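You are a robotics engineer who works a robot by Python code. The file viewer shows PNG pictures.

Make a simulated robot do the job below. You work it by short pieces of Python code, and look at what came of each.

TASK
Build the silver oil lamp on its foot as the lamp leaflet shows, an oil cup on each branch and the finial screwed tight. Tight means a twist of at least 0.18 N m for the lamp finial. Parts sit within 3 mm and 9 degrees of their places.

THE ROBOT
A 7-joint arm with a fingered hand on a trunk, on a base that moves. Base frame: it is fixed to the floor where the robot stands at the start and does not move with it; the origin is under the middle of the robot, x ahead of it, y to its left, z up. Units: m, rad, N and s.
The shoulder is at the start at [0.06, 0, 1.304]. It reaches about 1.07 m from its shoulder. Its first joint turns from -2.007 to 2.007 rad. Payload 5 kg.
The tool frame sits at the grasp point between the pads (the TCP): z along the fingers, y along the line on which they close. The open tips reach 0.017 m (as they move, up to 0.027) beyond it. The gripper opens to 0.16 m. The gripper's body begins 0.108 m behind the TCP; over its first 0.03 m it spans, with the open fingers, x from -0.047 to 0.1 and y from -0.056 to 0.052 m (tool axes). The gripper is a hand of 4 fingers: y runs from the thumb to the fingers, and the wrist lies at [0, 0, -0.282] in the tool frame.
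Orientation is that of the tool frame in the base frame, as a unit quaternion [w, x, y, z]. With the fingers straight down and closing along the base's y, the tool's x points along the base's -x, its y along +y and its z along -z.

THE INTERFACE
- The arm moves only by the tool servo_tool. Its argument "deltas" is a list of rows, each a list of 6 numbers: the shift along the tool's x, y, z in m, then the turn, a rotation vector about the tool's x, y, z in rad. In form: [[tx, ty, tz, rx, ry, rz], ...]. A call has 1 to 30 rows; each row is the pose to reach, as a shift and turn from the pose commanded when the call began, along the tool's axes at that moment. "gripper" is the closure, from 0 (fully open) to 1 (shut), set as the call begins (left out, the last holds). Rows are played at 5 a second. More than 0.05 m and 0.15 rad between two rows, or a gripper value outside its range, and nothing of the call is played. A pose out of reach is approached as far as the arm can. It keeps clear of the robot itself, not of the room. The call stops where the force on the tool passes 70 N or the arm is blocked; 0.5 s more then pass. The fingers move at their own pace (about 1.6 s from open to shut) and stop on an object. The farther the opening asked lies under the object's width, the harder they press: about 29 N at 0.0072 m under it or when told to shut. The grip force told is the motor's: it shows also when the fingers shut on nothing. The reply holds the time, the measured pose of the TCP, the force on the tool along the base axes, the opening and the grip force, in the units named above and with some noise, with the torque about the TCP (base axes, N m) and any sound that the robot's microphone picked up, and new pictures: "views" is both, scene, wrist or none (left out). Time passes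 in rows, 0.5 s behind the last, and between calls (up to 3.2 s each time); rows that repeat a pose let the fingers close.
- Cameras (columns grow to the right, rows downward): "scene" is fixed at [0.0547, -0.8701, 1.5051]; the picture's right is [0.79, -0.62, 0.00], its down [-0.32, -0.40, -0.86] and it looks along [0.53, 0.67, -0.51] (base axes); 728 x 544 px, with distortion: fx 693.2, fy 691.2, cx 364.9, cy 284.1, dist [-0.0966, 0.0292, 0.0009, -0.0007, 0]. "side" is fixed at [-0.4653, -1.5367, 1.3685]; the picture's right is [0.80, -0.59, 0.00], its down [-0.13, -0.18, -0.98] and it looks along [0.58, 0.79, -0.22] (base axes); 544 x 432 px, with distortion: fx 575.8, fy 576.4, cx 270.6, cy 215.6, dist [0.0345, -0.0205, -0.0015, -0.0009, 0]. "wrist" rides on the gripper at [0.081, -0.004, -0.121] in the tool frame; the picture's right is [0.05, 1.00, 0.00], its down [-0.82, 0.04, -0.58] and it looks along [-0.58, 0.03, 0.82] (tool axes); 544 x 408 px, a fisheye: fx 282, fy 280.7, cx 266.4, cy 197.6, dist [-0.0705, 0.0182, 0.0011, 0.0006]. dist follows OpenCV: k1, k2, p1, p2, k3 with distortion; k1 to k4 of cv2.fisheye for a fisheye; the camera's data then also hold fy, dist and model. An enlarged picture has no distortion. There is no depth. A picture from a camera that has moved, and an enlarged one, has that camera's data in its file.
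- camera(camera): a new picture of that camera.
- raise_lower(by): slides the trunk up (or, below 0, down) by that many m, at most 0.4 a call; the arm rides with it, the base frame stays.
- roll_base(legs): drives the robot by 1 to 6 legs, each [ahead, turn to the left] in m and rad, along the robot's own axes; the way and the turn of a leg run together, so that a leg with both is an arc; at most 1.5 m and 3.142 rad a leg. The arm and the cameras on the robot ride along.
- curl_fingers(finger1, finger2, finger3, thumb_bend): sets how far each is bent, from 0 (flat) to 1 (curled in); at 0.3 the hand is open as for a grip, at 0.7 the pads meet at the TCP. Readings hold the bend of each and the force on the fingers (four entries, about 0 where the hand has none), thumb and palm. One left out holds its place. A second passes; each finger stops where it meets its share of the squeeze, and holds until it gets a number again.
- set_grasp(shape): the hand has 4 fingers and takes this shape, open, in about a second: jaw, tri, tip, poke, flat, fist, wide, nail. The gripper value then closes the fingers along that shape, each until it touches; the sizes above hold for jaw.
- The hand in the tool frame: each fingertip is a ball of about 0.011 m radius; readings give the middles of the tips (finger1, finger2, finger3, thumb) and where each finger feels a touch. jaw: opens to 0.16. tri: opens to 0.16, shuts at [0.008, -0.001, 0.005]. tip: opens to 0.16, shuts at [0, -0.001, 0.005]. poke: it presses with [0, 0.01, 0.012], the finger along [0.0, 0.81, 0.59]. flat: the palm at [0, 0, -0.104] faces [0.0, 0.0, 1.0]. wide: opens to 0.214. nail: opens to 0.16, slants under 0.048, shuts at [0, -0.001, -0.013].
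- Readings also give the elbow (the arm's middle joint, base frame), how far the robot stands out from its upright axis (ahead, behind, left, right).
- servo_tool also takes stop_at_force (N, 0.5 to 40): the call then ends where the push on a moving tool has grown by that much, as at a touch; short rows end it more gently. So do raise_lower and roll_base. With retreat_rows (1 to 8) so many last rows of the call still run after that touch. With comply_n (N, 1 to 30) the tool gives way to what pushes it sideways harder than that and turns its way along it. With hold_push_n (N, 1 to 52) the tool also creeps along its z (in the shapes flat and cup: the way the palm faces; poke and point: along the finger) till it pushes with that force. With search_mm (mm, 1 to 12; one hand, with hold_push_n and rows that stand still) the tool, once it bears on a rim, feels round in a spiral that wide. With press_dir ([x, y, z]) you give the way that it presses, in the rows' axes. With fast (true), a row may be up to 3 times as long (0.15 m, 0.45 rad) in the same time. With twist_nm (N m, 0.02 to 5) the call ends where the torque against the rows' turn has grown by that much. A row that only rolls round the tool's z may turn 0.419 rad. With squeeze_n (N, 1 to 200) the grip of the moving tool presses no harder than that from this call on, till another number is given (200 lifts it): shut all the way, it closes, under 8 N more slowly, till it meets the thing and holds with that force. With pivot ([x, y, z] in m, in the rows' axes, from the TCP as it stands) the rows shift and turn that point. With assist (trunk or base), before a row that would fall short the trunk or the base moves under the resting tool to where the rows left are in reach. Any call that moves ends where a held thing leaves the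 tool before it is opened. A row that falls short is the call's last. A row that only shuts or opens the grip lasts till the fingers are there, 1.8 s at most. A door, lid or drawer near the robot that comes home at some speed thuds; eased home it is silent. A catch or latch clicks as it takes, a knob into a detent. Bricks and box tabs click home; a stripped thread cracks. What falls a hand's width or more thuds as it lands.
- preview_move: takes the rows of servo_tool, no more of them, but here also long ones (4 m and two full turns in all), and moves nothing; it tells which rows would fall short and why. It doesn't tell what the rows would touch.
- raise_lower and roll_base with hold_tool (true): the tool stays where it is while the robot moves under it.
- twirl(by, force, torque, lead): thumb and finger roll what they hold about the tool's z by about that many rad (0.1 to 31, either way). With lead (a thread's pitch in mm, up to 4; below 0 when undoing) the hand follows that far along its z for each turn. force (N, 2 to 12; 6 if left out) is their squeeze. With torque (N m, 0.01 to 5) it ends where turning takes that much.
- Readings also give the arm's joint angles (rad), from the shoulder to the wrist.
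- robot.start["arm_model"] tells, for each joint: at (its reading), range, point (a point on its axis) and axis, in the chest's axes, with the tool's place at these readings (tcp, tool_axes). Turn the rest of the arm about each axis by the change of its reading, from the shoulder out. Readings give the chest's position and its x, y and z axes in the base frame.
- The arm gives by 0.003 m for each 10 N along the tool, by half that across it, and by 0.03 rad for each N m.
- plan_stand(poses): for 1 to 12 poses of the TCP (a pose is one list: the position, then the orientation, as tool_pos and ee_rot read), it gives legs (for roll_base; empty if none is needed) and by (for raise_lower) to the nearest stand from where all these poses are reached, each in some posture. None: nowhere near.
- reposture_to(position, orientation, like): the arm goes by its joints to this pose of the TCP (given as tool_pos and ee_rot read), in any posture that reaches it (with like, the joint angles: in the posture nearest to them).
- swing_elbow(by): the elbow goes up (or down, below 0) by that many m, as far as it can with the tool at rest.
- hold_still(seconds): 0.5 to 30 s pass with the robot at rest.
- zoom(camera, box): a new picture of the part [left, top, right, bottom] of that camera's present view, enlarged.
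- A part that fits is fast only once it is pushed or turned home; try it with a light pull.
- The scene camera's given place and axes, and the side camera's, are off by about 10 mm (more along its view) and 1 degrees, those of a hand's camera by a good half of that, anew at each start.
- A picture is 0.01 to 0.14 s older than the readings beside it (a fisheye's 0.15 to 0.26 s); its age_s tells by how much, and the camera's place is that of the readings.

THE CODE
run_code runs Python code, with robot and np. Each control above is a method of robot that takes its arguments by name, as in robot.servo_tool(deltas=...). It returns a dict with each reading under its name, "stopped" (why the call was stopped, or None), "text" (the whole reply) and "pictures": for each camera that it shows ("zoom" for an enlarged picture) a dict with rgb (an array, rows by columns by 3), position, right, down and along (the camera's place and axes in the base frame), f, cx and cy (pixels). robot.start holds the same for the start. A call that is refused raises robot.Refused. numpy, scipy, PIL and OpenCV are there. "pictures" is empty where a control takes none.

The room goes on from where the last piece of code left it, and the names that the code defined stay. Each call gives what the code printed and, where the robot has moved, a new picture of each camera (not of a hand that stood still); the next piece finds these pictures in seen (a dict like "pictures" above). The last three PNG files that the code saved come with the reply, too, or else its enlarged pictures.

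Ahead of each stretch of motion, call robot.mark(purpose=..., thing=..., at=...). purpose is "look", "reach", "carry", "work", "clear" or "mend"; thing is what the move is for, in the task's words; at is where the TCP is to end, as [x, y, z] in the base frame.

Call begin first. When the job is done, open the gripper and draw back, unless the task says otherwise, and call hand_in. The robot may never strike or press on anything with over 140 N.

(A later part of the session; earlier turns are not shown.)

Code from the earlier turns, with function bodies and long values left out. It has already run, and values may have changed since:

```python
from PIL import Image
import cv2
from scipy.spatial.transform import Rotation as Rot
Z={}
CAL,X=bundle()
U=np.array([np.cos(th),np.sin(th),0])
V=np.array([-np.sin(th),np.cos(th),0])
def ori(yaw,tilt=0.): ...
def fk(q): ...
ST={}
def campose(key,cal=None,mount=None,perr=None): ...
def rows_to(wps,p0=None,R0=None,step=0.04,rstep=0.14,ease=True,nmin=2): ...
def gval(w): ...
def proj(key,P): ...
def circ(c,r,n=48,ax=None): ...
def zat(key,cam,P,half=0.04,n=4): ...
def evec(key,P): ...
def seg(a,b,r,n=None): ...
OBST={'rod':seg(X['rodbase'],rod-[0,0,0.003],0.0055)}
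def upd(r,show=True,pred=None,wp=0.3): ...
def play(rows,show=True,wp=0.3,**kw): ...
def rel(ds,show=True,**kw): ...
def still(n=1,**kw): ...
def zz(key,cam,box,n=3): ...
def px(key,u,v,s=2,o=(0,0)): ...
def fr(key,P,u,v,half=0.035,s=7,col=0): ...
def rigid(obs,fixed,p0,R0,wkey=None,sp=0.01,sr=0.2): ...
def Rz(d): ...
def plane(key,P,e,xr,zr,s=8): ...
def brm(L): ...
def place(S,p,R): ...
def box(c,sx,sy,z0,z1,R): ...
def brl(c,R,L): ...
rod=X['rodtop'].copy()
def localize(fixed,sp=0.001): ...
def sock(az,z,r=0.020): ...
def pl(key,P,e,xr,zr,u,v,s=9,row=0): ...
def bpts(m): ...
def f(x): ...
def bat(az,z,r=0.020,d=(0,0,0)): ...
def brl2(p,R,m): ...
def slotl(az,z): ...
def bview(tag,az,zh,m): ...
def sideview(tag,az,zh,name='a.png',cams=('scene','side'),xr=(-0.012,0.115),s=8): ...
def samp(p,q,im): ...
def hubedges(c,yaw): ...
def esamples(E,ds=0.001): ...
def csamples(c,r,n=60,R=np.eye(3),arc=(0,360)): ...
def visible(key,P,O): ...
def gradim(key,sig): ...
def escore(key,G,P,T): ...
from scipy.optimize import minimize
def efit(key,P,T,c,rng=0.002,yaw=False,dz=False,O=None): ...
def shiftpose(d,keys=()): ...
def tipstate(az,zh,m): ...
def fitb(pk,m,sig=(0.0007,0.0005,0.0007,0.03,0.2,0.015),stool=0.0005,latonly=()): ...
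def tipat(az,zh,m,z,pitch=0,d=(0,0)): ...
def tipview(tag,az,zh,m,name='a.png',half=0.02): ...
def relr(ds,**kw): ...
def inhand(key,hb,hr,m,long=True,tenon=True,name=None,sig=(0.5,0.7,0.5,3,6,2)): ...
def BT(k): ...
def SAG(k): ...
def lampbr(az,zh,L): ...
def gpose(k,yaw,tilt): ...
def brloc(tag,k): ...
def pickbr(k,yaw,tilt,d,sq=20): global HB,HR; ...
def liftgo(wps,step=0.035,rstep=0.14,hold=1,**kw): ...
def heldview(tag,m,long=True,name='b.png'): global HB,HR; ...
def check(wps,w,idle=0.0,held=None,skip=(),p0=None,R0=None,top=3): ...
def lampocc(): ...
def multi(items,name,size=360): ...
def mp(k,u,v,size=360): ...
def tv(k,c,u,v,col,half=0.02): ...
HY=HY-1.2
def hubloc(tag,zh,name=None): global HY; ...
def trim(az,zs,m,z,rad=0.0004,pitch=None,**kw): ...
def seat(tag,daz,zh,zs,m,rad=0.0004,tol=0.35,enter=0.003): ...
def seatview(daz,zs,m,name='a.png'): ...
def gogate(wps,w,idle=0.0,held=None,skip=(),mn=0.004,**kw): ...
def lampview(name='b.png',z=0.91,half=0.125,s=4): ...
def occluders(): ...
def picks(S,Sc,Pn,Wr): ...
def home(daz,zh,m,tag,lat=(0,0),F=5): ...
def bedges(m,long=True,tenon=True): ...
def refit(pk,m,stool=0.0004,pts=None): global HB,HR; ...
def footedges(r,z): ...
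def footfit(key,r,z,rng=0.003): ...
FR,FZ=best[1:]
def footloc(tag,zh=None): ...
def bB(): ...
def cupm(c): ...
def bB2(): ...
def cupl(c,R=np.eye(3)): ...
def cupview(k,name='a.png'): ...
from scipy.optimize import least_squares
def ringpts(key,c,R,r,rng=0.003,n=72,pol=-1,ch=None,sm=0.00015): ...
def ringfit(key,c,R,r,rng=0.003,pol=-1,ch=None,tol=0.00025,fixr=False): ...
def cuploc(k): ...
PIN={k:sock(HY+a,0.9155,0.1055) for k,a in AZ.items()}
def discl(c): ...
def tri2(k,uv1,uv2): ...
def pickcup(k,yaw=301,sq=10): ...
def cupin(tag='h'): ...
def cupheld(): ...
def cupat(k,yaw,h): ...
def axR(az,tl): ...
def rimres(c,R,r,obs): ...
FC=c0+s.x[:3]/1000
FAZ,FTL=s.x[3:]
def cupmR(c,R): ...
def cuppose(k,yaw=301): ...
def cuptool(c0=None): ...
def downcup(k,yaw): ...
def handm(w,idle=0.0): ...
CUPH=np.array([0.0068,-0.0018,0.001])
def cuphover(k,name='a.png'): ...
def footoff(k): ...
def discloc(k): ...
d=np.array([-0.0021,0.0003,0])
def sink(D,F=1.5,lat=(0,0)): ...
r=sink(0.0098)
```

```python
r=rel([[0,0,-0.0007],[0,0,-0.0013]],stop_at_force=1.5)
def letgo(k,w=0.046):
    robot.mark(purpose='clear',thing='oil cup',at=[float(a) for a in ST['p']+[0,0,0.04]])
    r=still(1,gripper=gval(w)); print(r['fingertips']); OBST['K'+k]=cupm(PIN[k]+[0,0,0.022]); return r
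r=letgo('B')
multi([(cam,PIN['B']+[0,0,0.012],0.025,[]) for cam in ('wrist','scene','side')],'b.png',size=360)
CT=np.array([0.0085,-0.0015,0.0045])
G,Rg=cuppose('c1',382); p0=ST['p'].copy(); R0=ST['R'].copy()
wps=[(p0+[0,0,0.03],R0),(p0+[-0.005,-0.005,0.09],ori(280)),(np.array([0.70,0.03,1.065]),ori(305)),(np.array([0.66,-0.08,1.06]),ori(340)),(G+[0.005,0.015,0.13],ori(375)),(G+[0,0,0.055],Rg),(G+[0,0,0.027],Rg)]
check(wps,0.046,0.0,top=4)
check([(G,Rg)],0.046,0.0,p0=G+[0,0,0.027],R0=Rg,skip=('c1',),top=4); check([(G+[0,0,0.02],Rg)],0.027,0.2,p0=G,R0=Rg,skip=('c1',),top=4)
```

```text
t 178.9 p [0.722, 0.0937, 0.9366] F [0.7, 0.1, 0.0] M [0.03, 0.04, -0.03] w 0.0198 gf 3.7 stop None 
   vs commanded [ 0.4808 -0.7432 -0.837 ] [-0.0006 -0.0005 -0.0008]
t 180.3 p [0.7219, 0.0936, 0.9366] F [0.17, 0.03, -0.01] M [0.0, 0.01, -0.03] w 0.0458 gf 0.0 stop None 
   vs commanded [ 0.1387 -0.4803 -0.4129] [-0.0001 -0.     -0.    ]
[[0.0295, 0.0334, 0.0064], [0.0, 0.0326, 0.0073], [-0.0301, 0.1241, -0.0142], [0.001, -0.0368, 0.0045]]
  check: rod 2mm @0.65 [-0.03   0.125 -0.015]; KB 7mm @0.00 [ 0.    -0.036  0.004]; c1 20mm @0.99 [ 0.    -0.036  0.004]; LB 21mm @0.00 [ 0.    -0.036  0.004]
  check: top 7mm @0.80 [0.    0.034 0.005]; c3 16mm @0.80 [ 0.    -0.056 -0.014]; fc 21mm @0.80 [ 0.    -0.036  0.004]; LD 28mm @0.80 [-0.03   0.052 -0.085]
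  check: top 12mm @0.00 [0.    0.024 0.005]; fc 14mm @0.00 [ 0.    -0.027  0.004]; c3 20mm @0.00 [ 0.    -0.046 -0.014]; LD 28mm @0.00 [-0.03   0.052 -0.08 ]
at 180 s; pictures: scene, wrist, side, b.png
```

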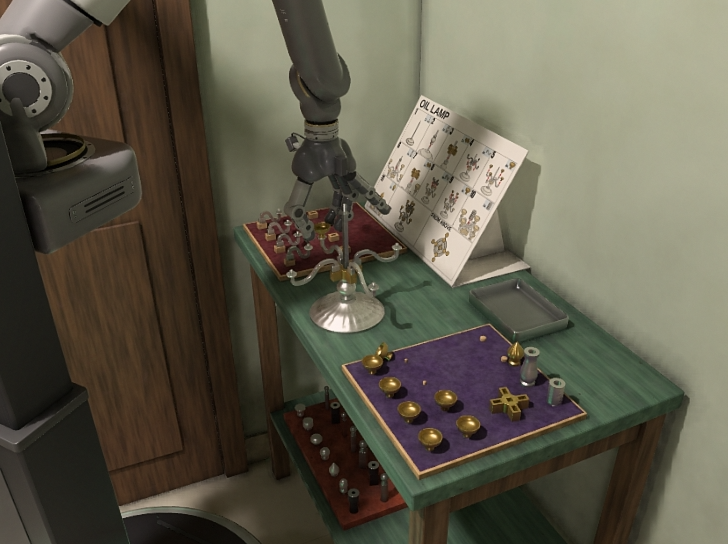

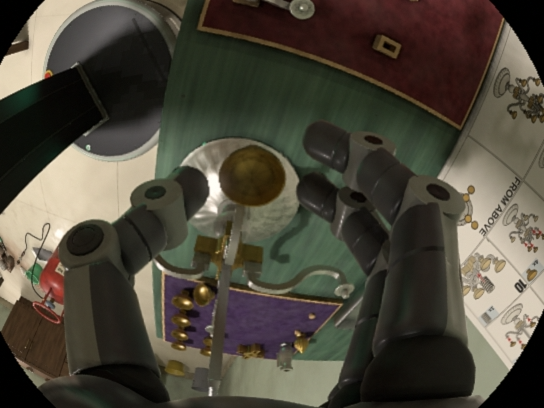

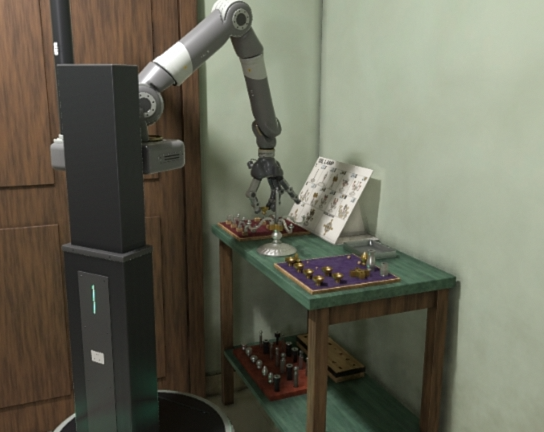

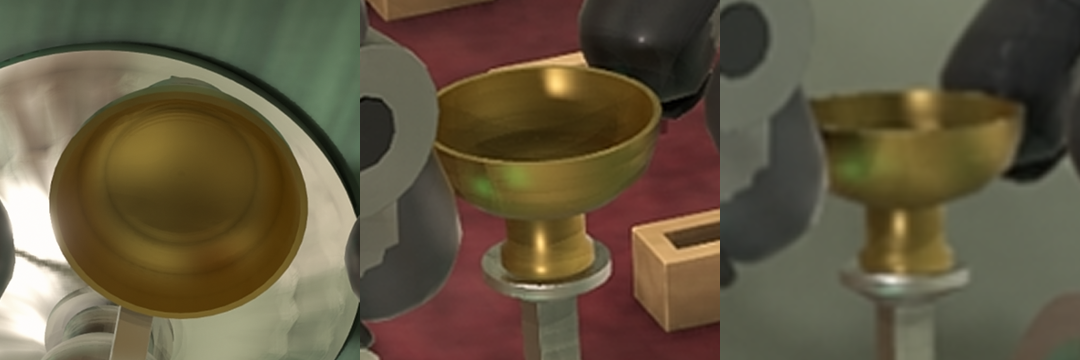

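```python
wps=[(p0+[0,0,0.03],R0),(p0+[-0.008,-0.002,0.09],ori(278)),(np.array([0.675,0.04,1.065]),ori(305)),(np.array([0.625,-0.07,1.07]),ori(350)),(G+[-0.003,0.02,0.165],ori(378)),(G+[0,0,0.07],Rg),(G+[0,0,0.027],Rg)]
robot.mark(purpose='reach',thing='oil cup',at=[float(a) for a in G])
r=gogate(wps,0.046,0.0,hold=1,rstep=0.14)
c=cuploc('c1'); 
multi([('wrist',X['c1'],0.06,cupl(X['c1'])+cupl(FC,axR(FAZ,FTL)))]+[(cam,FC,0.035,cupl(FC,axR(FAZ,FTL))) for cam in ('scene','side')],'a.png',size=480)
```

```text
check: KB 7mm @0.00 [ 0.    -0.036  0.004]; c1 20mm @0.99 [ 0.    -0.036  0.004]; LB 21mm @0.00 [ 0.    -0.036  0.004]
t 185.2 p [0.621, -0.1747, 0.8636] F [-0.3, 0.0, -0.1] M [0.01, 0.02, 0.03] w 0.0458 gf 0.0 stop None 
   vs commanded [-1.9877  0.0822 -0.1366] [-0.0017 -0.0019 -0.0074]
   q [1.384, 0.935, 0.403, 2.049, -1.15, 0.433, -1.744]
  cup c1 seen off by [ 1.47 -0.83  0.  ] r 16.97 n 72
at 185 s; pictures: scene, wrist, side, a.png
```

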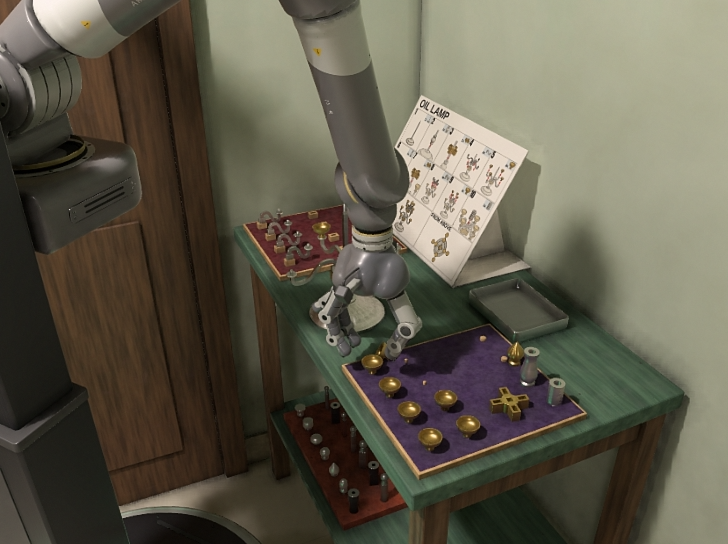

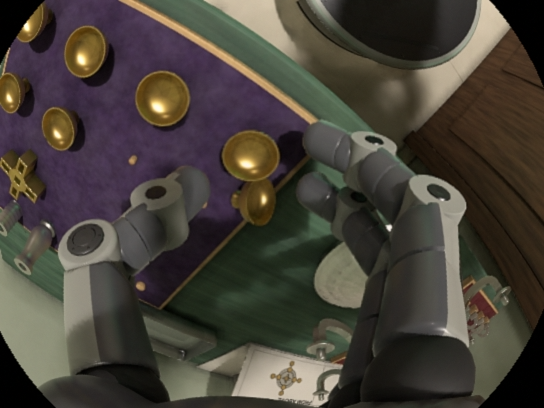

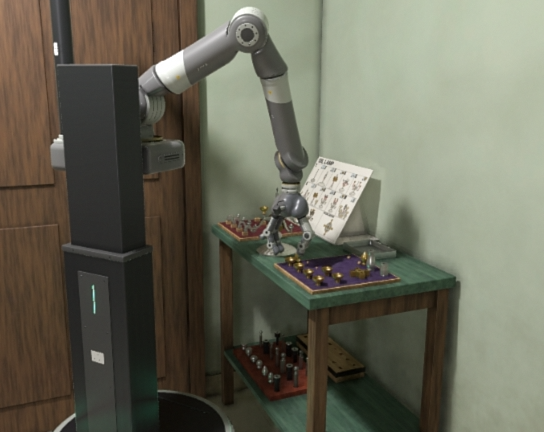

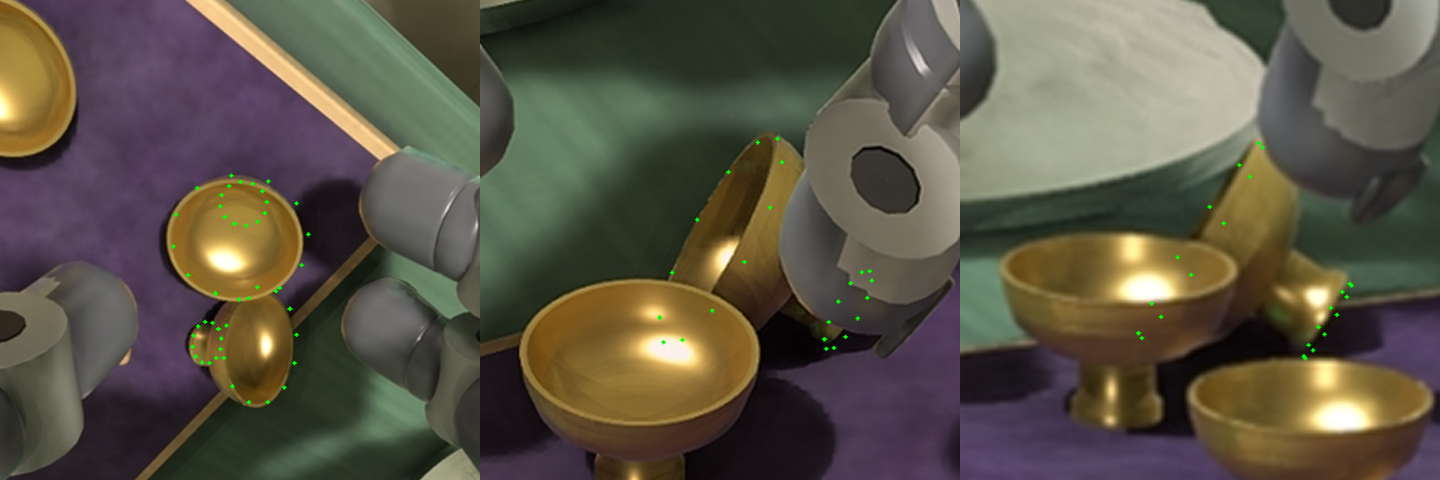

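```python
def closecup(n=10):
    r=still(n,gripper=1.0,squeeze_n=8)
    for i in range(4):
        f=r['finger forces']
        if f[0]>0.5 and f[1]>0.8 and f[4]>1.5: break
        r=upd(robot.hold_still(seconds=0.5))
    print(r['fingertips'],r['finger forces'],r.get('touch')); return r
t,rad=downcup('c1',382)
if abs(t[0]-0.008)<0.0028 and abs(t[1]+0.0015)<0.003:
    r=closecup(); t,rad=cuptool()
c=ST['p']+ST['R']@t
multi([(cam,c-[0,0,0.008],0.03,cupl(c)) for cam in ('wrist','scene','side')],'a.png',size=420)
```

```text
cup c1 seen off by [ 1.48 -0.83  0.  ] r 16.97 n 72
t 186.6 p [0.6239, -0.1777, 0.8379] F [-0.8, 0.0, -0.5] M [0.02, 0.01, -0.01] w 0.0458 gf 0.1 stop None 
   vs commanded [ 0.0199 -2.1592  0.4134] [ 0.0008 -0.0012 -0.0001]
   q [1.347, 0.997, 0.36, 2.009, -1.176, 0.394, -1.71]
  cup in tool [8.59 0.29 2.5 ] r 16.79 n 70
t 189.7 p [0.6241, -0.1777, 0.8382] F [-0.18, 0.04, -0.03] M [0.02, -0.04, 0.0] w 0.0202 gf 5.4 stop None 
   vs commanded [ 0.2001 -0.6225  0.3939] [-0.0012 -0.0006  0.0001]
[[0.03, 0.0091, 0.0061], [0.0, 0.0213, 0.006], [-0.0298, 0.1005, 0.0013], [-0.0002, -0.0263, 0.0044]] [1.7, 2.7, 0.0, 0.0, 4.2, 0.0] [[0.0222, 0.0045, 0.0037], [0.0033, 0.0126, 0.0053], None, [0.0038, -0.0158, 0.0052]]
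  cup in tool [ 8.17 -0.79  2.5 ] r 17.64 n 30
at 190 s; pictures: scene, wrist, side, a.png
```

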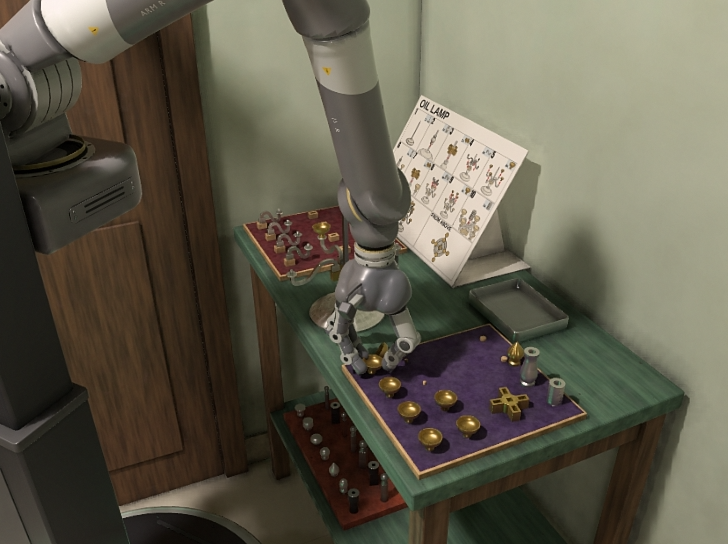

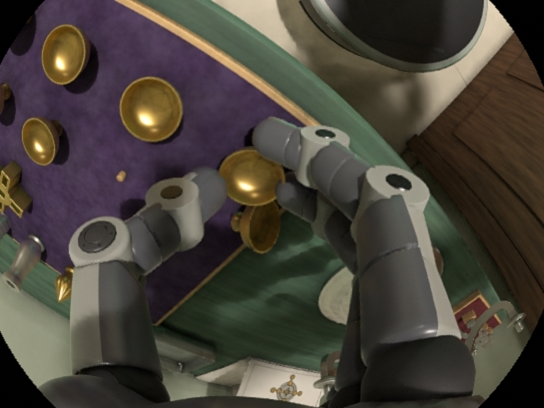

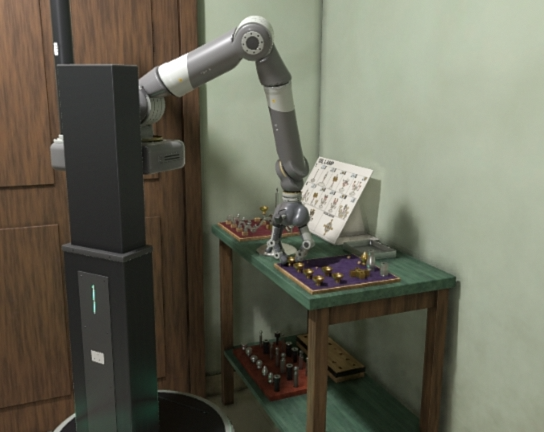

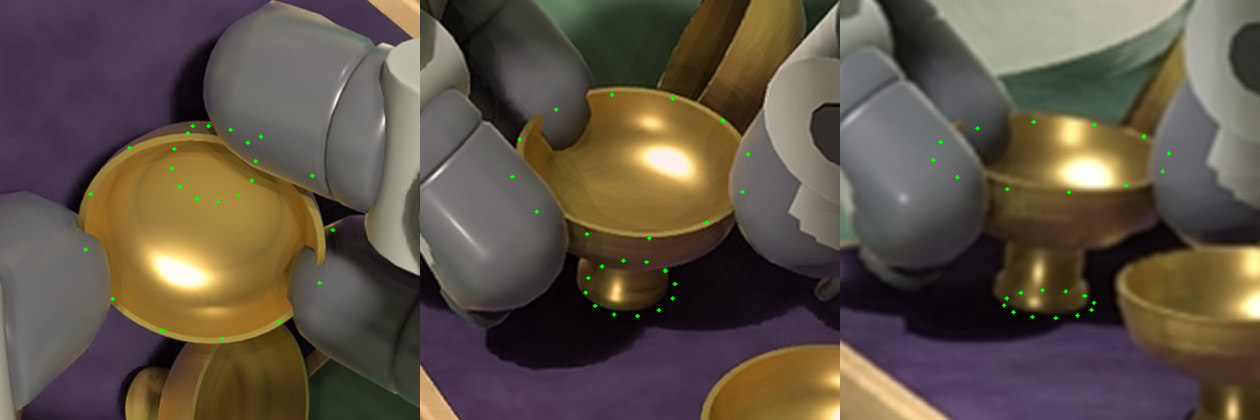

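```python
def cuptool(c0=None,arcs=((-75,-5),(62,88),(128,232))):
    c0=ST['p']+ST['R']@(np.array([0.007,-0.0015,0.002]) if c0 is None else c0); R=ST['R']; zat('wc','wrist',c0,0.03,n=3)
    P,g=ringpts('wc',c0,R,0.017,0.004,n=120,pol=-1,ch=(0.5,0.5,-0.9)); a=np.arange(120)*3.0
    m=np.zeros(120,bool)
    for lo,hi in arcs: m|=((a-lo)%360)<=(hi-lo)
    xy=((P-c0)@R)[m,:2]*1000
    s=least_squares(lambda x:np.linalg.norm(xy-x[:2],axis=1)-x[2],[0,0,17],loss='soft_l1',f_scale=0.05).x
    e=np.abs(np.linalg.norm(xy-s[:2],axis=1)-s[2]); s=least_squares(lambda x:np.linalg.norm(xy-x[:2],axis=1)-x[2],s,loss='cauchy',f_scale=0.12).x; e=np.abs(np.linalg.norm(xy-s[:2],axis=1)-s[2])
    c=c0+R@np.r_[s[:2],0]/1000; C=campose('wc')[0]; c3=C+(c-C)*17.05/s[2]
    t=(c-ST['p'])@R; t3=(c3-ST['p'])@R
    print('  cup in tool',(t*1000).round(2),'r %.2f'%s[2],'-> by size',(t3*1000).round(2),'n %d/%d'%((e<0.25).sum(),len(e))); return (t+t3)/2,s[2]
t,rad=cuptool(); CUPH=t.copy()
OBST.pop('c1',None)
PIN['A']=sock(HY,0.9152,0.1058)
H,Rh=cupat('A',270,0.012); p0=ST['p'].copy(); R0=ST['R'].copy()
wps=[(p0+[0,-0.002,0.03],R0),(p0+[0.005,-0.01,0.11],ori(372)),(np.array([0.70,-0.18,0.99]),ori(335)),(np.array([0.785,-0.11,0.995]),ori(295)),(H+[0.002,-0.02,0.03],ori(274)),(H+[0,0,0.01],Rh),(H,Rh)]
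cl=check(wps,0.027,0.3,cupheld(),skip=('top',),top=5)
```

```text
cup in tool [ 7.67 -1.87  2.  ] r 16.92 -> by size [ 7.1  -1.9   2.92] n 40/68
  check: LA 2mm @0.99 [ 0.007 -0.002  0.019]; fc 7mm @0.00 [-0.006 -0.002  0.005]; LD 19mm @0.31 [-0.03   0.092  0.006]; c3 20mm @0.00 [ 0.    -0.046 -0.014]; rod 27mm @0.99 [ 0.   -0.06 -0.05]
at 190 s; pictures: 1600_zoom.png, 1601_zoom.png, 1602_zoom.png
```

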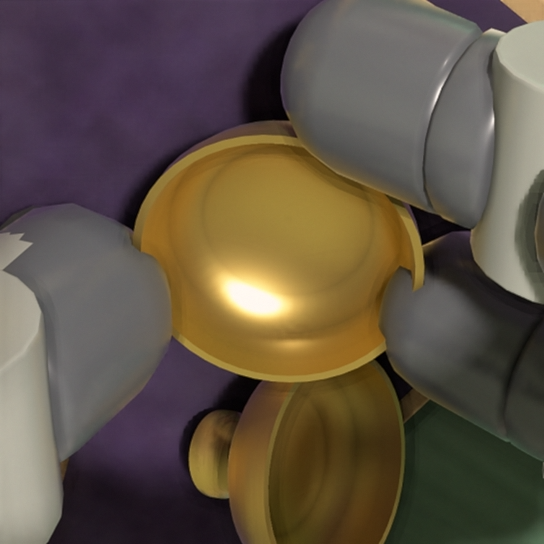

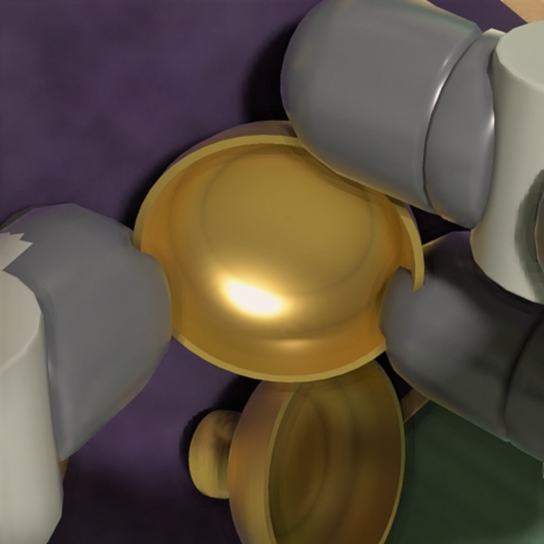

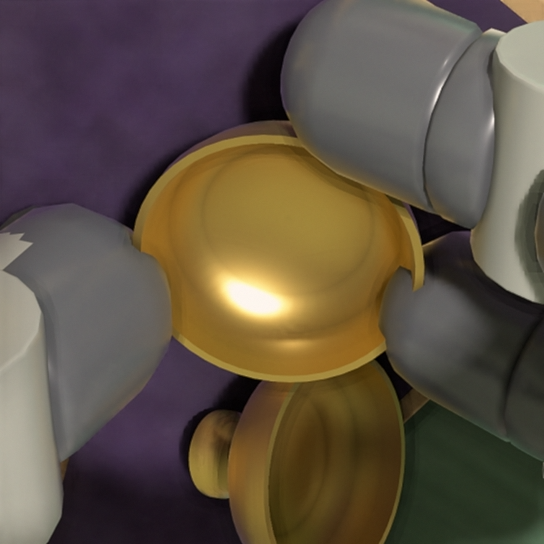

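```python
H,Rh=cupat('A',270,0.0135)
wps[-3:]=[(H+[0.002,-0.02,0.03],ori(274)),(H+[0,0,0.01],Rh),(H,Rh)]
def liftgo2(wps,zs=(0.002,0.006,0.012),step=0.035,rstep=0.14,hold=1,ax=(0,0,1),**kw):
    Rc=ST['R']; ax=np.array(ax,float); rows=[[float(a) for a in np.r_[Rc.T@(ax*z),0,0,0]] for z in zs]
    p1=ST['p']+ax*zs[-1]
    for row in rows_to(wps,p0=p1,R0=Rc,step=step,rstep=rstep): rows.append([float(a) for a in np.r_[np.array(row[:3])+Rc.T@(ax*zs[-1]),row[3:]]])
    rows+=[rows[-1]]*hold
    assert len(rows)<=30,len(rows)
    pv=robot.preview_move(deltas=rows)['text']
    if 'every row is in reach' not in pv: raise RuntimeError(pv)
    r=play(rows,**kw); print('   q',r['joint angles']); return r
robot.mark(purpose='carry',thing='oil cup',at=[float(a) for a in H-[0,0,0.0135]])
r=liftgo2(wps,squeeze_n=4)
print(r['fingertips'],r['finger forces'])
t,rad=cuptool(); CUPH=t.copy(); print(footoff('A')*1000); cuphover('A')
```

```text
t 194.8 p [0.8072, -0.0242, 0.9514] F [0.2, -0.1, -1.4] M [-0.04, -0.01, 0.01] w 0.0207 gf 4.3 stop None 
   q [0.81, 0.855, 0.272, 1.703, -0.543, 0.738, -0.096]
[[0.03, 0.0091, 0.0061], [0.0, 0.0213, 0.006], [-0.0296, 0.1048, -0.0013], [-0.0004, -0.0265, 0.0044]] [1.3, 1.9, 0.0, 0.0, 2.7, 0.1]
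  cup in tool [ 7.76 -2.08  2.  ] r 16.96 -> by size [ 7.38 -2.1   2.63] n 39/68
[ 1.1165  2.7466 12.7295]
at 195 s; pictures: scene, wrist, side, a.png
```

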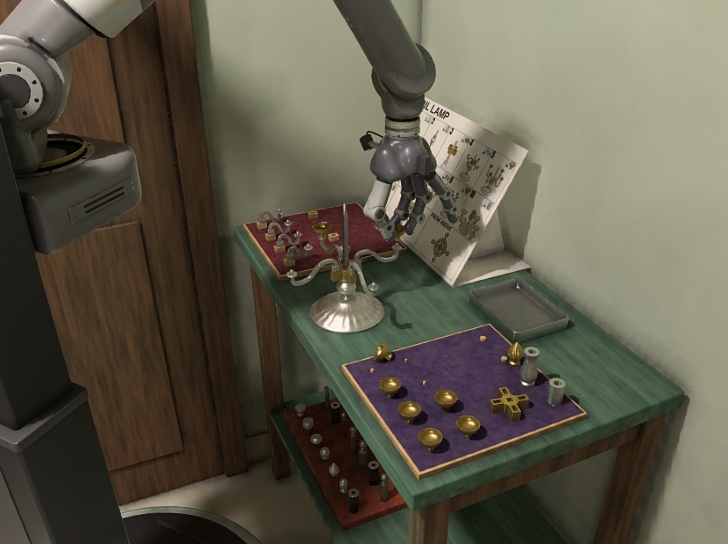

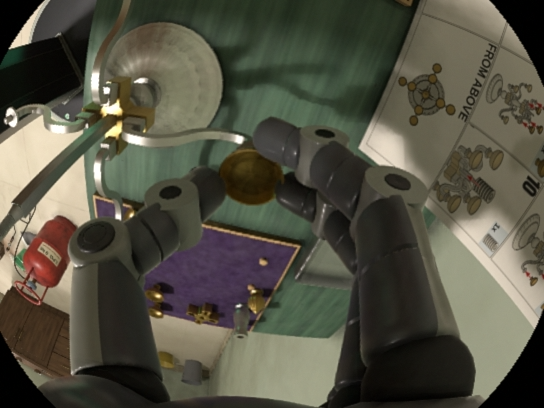

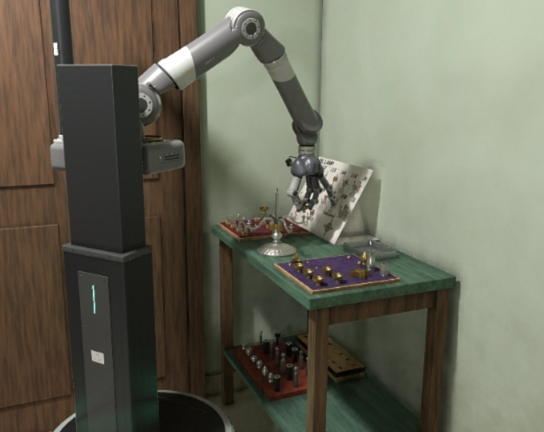

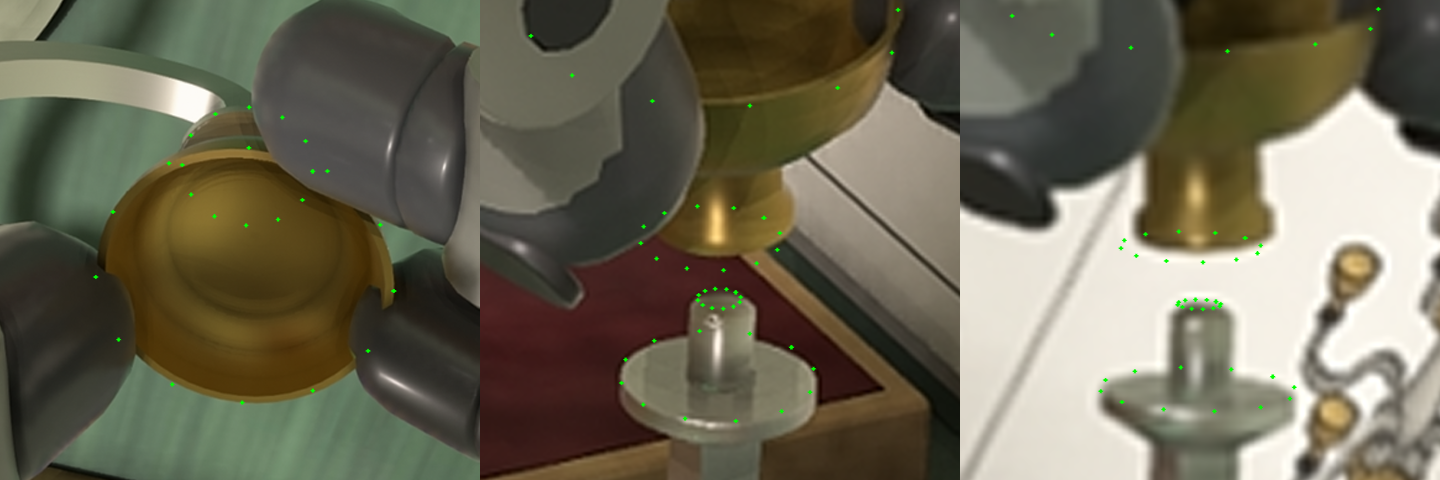

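```python
d=np.array([-0.0020,-0.0023,0])
r=rel([d*0.6+[0,0,-0.0012],d+[0,0,-0.0025],d+[0,0,-0.003]])
print(footoff('A')*1000); cuphover('A')
```

```text
t 195.7 p [0.8045, -0.027, 0.9501] F [0.1, -0.5, -0.2] M [-0.03, 0.0, 0.0] w 0.0207 gf 4.4 stop None 
   vs commanded [-0.419  -0.9004  0.936 ] [ 0.0008 -0.0018  0.0019]
[-1.0646  0.012  10.1997]
at 196 s; pictures: scene, wrist, side, a.png
```

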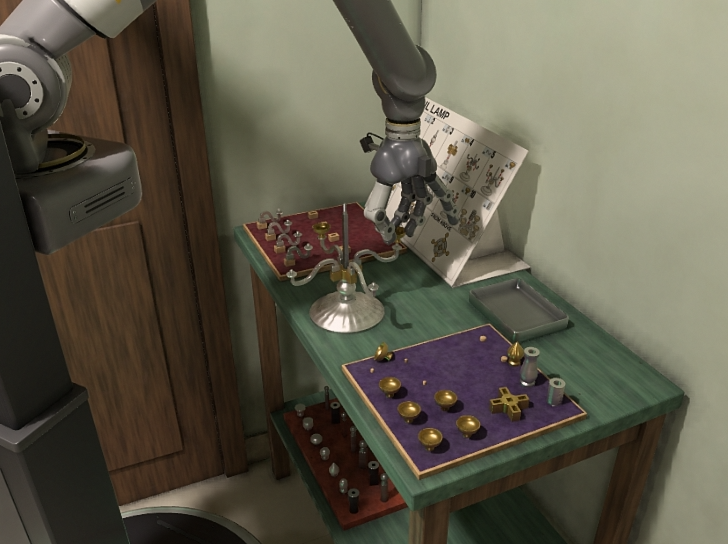

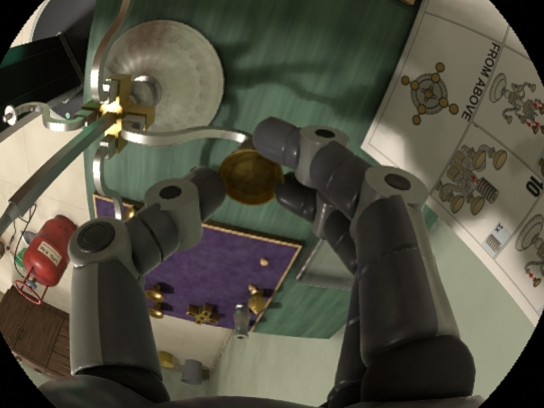

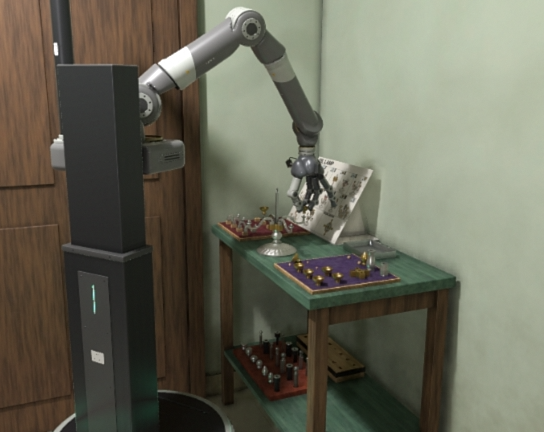

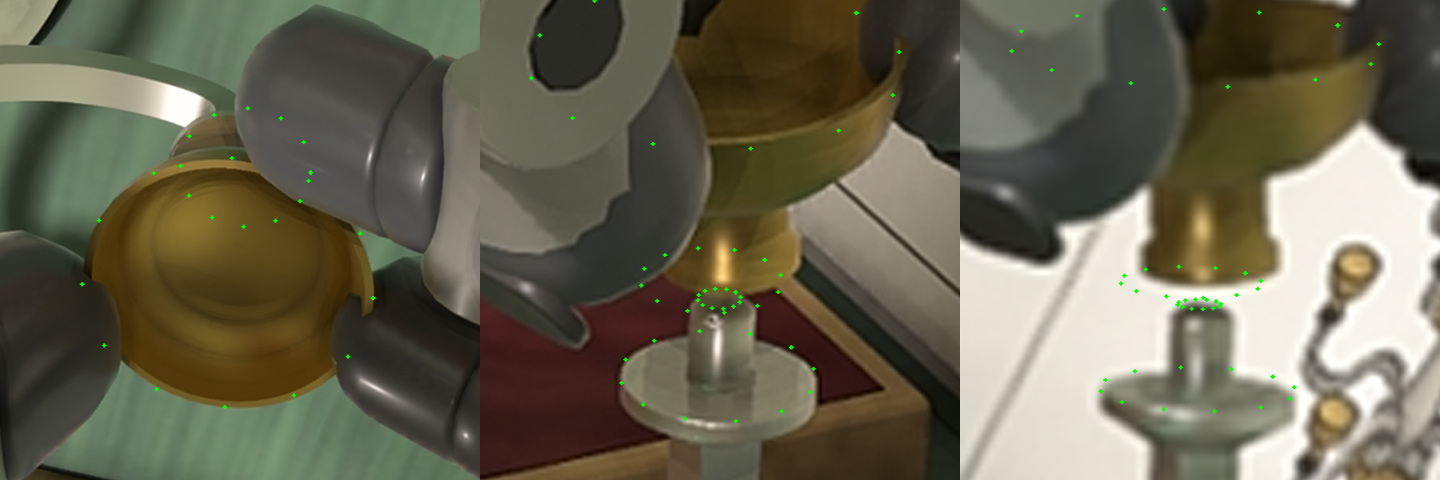

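```python
r=sink(0.0122,lat=(-0.8,0.3)); print(r['fingertips'],r['finger forces'],footoff('A')*1000); cuphover('A')
```

```text
t 198.2 p [0.8044, -0.0277, 0.938] F [0.5, -0.3, 1.0] M [-0.01, 0.02, 0.01] w 0.0208 gf 4.0 stop None 
   vs commanded [-0.0752 -1.4633  0.8243] [ 0.0013 -0.0014 -0.0023]
[[0.03, 0.0091, 0.0061], [0.0, 0.0213, 0.006], [-0.0296, 0.1048, -0.0013], [-0.0004, -0.0265, 0.0044]] [1.4, 2.2, 0.0, 0.0, 2.7, 0.1] [-1.8504 -0.382  -1.5811]
at 198 s; pictures: scene, wrist, side, a.png
```

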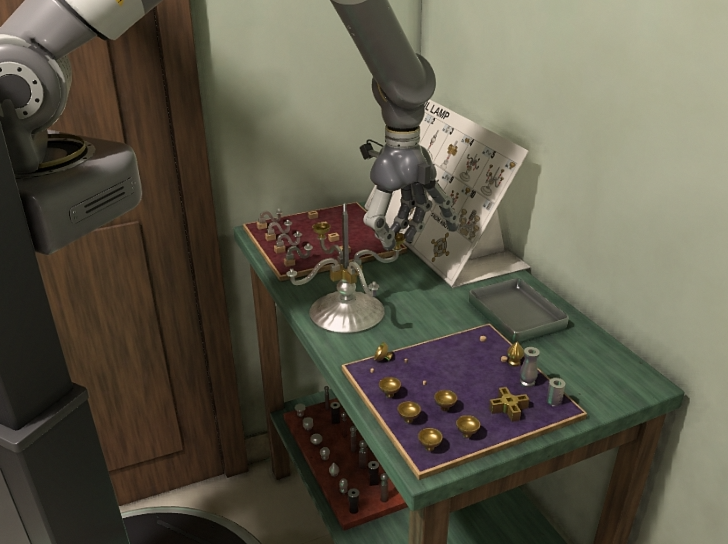

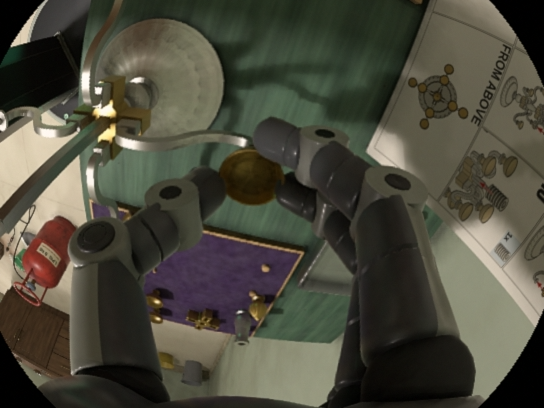

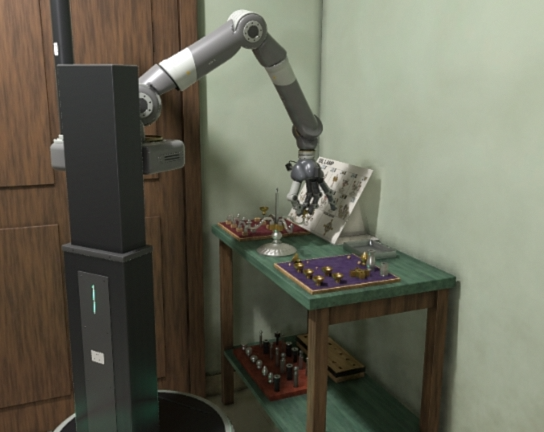

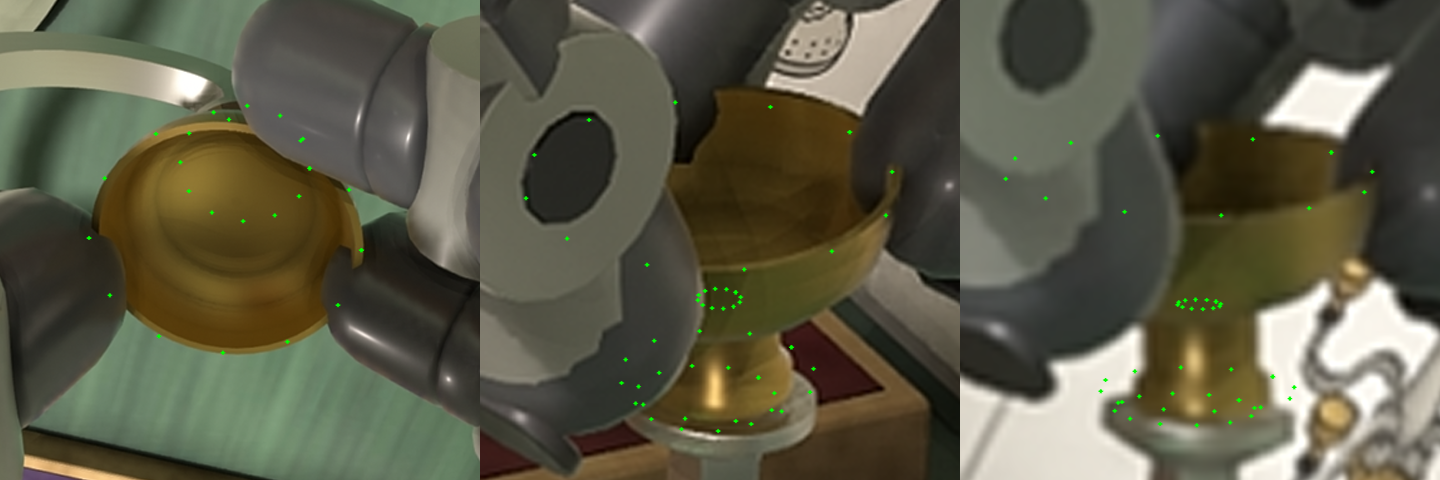

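```python
r=letgo('A',0.044)
multi([(cam,PIN['A']+[0,0,0.012],0.025,[]) for cam in ('wrist','scene','side')],'b.png',size=300)
pegl=lambda k:[circ(np.r_[X[k][:2],0.8197],0.0025),circ(np.r_[X[k][:2],0.8127],0.0025)]
multi([(cam,FC,0.05,cupl(FC,axR(FAZ,FTL))+pegl('c1')+pegl('c2')) for cam in ('scene','side')],'a.png',size=720)
```

```text
t 199.5 p [0.8043, -0.0277, 0.9378] F [0.15, -0.13, 0.34] M [-0.03, 0.06, -0.02] w 0.0447 gf 0.1 stop None 
   vs commanded [-0.1241 -0.6959  0.2223] [-0.0015 -0.      0.0002]
[[0.0299, 0.0322, 0.006], [-0.0004, 0.0313, 0.0065], [-0.0298, 0.1231, -0.0131], [-0.0005, -0.0348, 0.0042]]
at 200 s; pictures: scene, wrist, side, b.png, a.png
```

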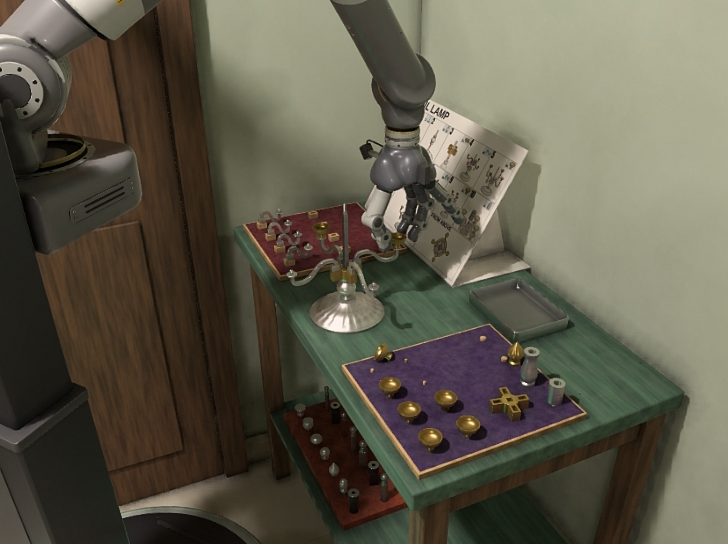

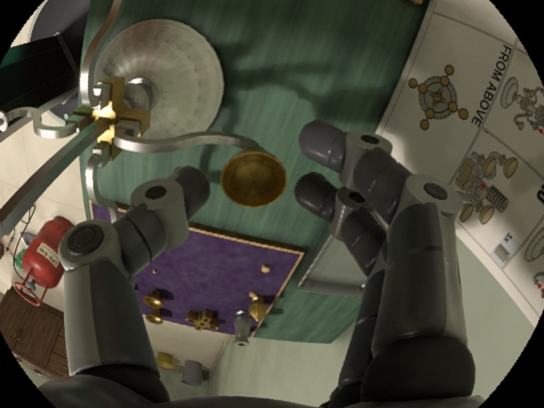

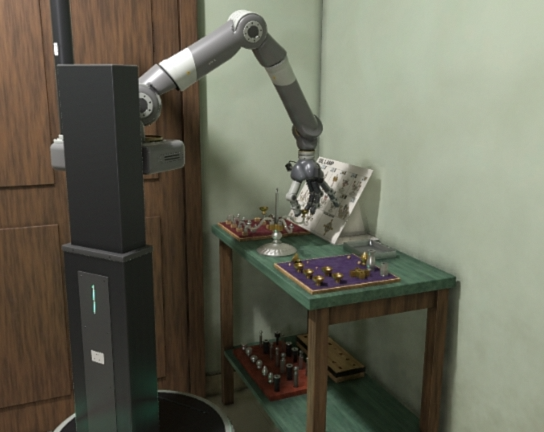

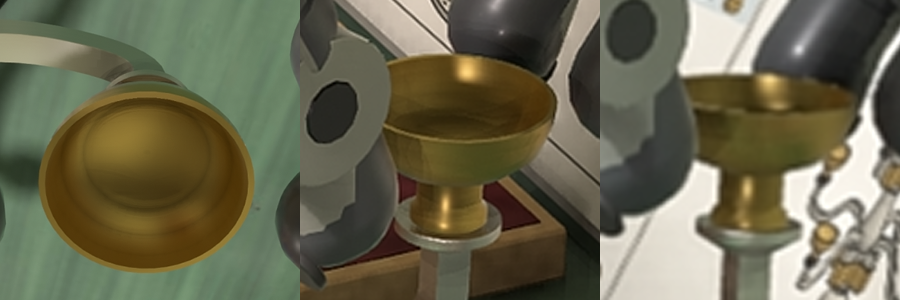

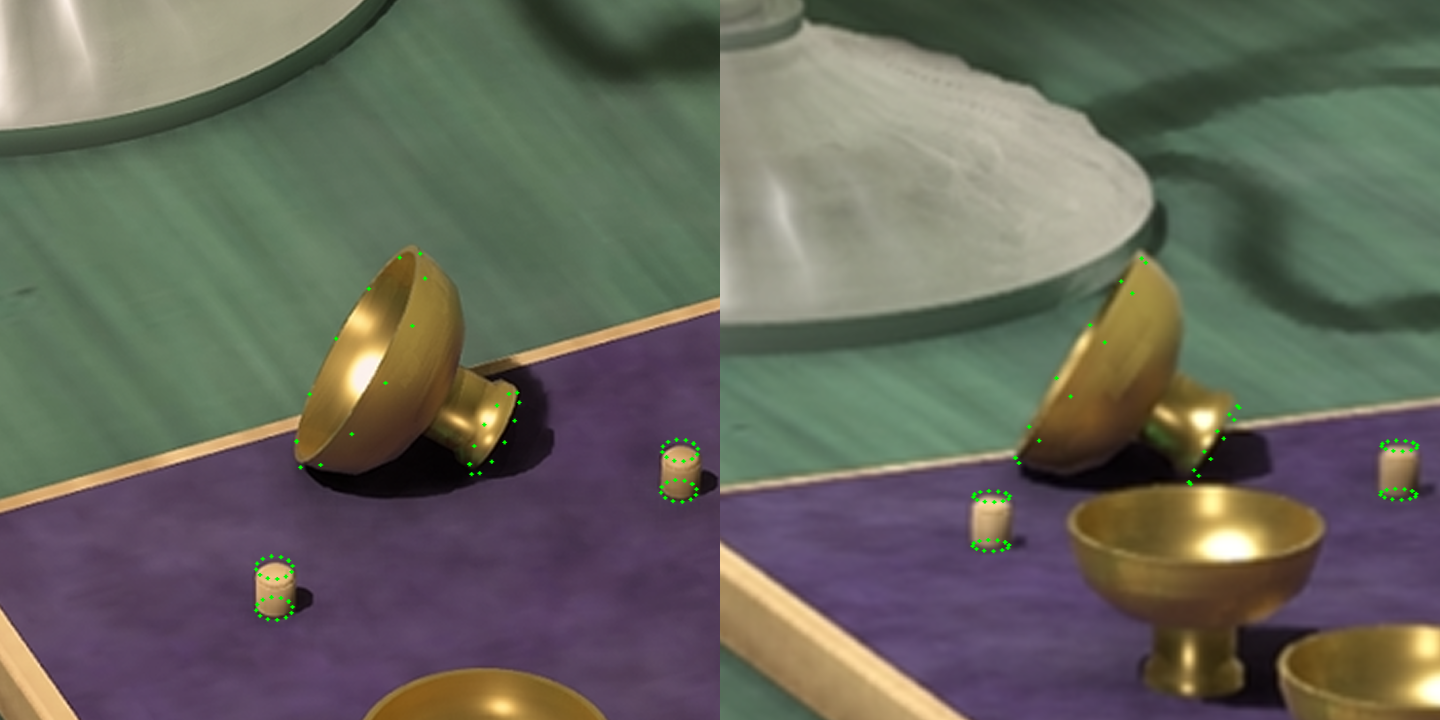

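```python
def bpm(key,u,v,z,size):
    n=mp(key,u,v,size); C,R=campose(key); d=R@np.r_[n,1]; return C+d*(z-C[2])/d[2]
e1=bpm('msc0',0,497,0.8127,720); e2=bpm('msc0',719,298,0.8127,720); e3=bpm('msc0',40,715,0.8127,720)
print(e1@V,e2@V,FC@V,FC@U,e3@U,U,V)
obs2=[('msc0',mp('msc0',*q,720)) for q in [(412,246),(416,275),(402,325),(372,383),(340,432),(305,463),(295,450),(308,394),(335,338),(368,286)]]+[('msi1',mp('msi1',*q,720)) for q in [(1140,252),(1018,456),(1055,380),(1110,295)]]
s=minimize(lambda x:(rimres(FC+x[:3]/1000,axR(x[3],x[4]),0.017,obs2)**2).sum()+0.05*(x[:3]**2).sum(),[0,0,0,FAZ,FTL],method='Powell'); print(s.x,s.fun)
FC2=FC+s.x[:3]/1000; FAZ2,FTL2=s.x[3:]; print(FC2)
TV=(e1@V+e2@V)/2
for k in ('c1','c2','c4'): OBST['peg'+k]=seg(np.r_[X[k][:2],0.813],np.r_[X[k][:2],0.8168],0.0028)
OBST['foot']=np.vstack([np.c_[circ(np.r_[rod[:2],0.806],0.058,40),np.full(41,0.005)],np.c_[circ(np.r_[rod[:2],0.814],0.042,30),np.full(31,0.008)],np.c_[circ(np.r_[rod[:2],0.822],0.02,16),np.full(17,0.012)],[np.r_[rod[:2],0.855,0.02]]])
print(FR,FZ)
def trayd(P):
    dv=np.maximum(P@V-TV,0); du=np.maximum(e3@U-P@U,0); dz=P[:,2]-0.8127
    out=np.hypot(dv,du); return np.minimum(np.where(out>0,np.hypot(out,np.maximum(dz,0)),dz),P[:,2]-0.802)
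def fcpose(roll,xo,dt=0,zo=0.0025):
    Rc=axR(FAZ2,FTL2); zt=-Rc[:,2]; xt=-Rc[:,0]; R=np.c_[xt,np.cross(zt,xt),zt]@Rot.from_euler('z',roll,degrees=True).as_matrix()@Rot.from_euler('y',dt,degrees=True).as_matrix()
    return FC2-R@np.array([xo,-0.0017,zo]),R
def clr(p,R,w,idle=0,skip=('fc',)):
    Hm=handm(w,idle); P=p+Hm[:,:3]@R.T; o={}
    for k,O in OBST.items():
        if k in skip: continue
        d=(np.linalg.norm(P[:,None]-O[None,:,:3],axis=2)-Hm[:,3:]-O[None,:,3]).min(1); o[k]=(d.min(),Hm[d.argmin(),:3])
    d=trayd(P)-Hm[:,3]; o['tray']=(d.min(),Hm[d.argmin(),:3]); return '; '.join('%s %.1f %s'%(k,v[0]*1000,(v[1]*1000).round().astype(int)) for k,v in sorted(o.items(),key=lambda a:a[1][0])[:3])
for roll in (-25,-18,-12,-6,0,6):
    p,R=fcpose(roll,0.004); print(roll,'y axis',R[:,1].round(2)); print('   open',clr(p,R,0.041)); print('   shut',clr(p,R,0.027,0.2))
```

```text
0.004885649412700273 0.003191393698889805 -0.007196539172419857 0.6663161616969335 0.6020352567005182 [ 0.9732 -0.2299  0.    ] [0.2299 0.9732 0.    ]
[  0.2035   0.9455   0.3373 134.1289  60.0673] 0.2203823393086473
[ 0.647  -0.1593  0.8288]
0.068 0.806
-25 y axis [-0.5  -0.78  0.37]
   open tray -5.1 [  0 -54 -14]; pegc1 10.8 [ 0 32  5]; foot 18.9 [  0 -63 -50]
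   shut tray -2.5 [  0 -46 -14]; c3 2.9 [-30 103  -1]; pegc1 10.2 [ 0 28  2]
-18 y axis [-0.58 -0.77  0.27]
   open tray -0.1 [  0 -54 -14]; pegc1 6.8 [ 0 32  5]; foot 20.5 [  0 -63 -50]
   shut tray -0.3 [  0 -27   4]; c3 6.0 [-30 103  -1]; pegc1 6.5 [ 0 28  2]
-12 y axis [-0.63 -0.76  0.18]
   open pegc1 3.3 [ 0 32  5]; tray 4.3 [  0 -54 -14]; c3 20.1 [  0  54 -12]
   shut tray -4.8 [-30 103  -1]; pegc1 3.4 [ 0 32 -1]; c3 12.5 [-30 103  -1]
-6 y axis [-0.68 -0.73  0.09]
   open pegc1 -0.5 [ 0 35  2]; tray 2.9 [ 0 32  5]; c3 20.7 [  0  54 -12]
   shut tray -7.1 [-30 103  -1]; pegc1 -0.0 [ 0 32 -1]; c3 21.1 [-30 103  -1]
0 y axis [-0.72 -0.7   0.  ]
   open tray -6.9 [-30 125 -15]; pegc1 -4.3 [ 0 35  2]; c3 22.0 [ 30  54 -12]
   shut tray -13.9 [-30 103  -1]; pegc1 -3.2 [ 0 32 -1]; LD 26.3 [  0 -60 -50]
6 y axis [-0.75 -0.66 -0.09]
   open tray -18.2 [-30 125 -15]; pegc1 -8.1 [ 0 35  2]; c3 19.0 [ 30  54 -12]
   shut tray -23.2 [-30 103  -1]; pegc1 -5.9 [ 0 32 -1]; LD 20.5 [  0 -60 -50]
at 200 s; pictures: none, as the robot has not moved
```

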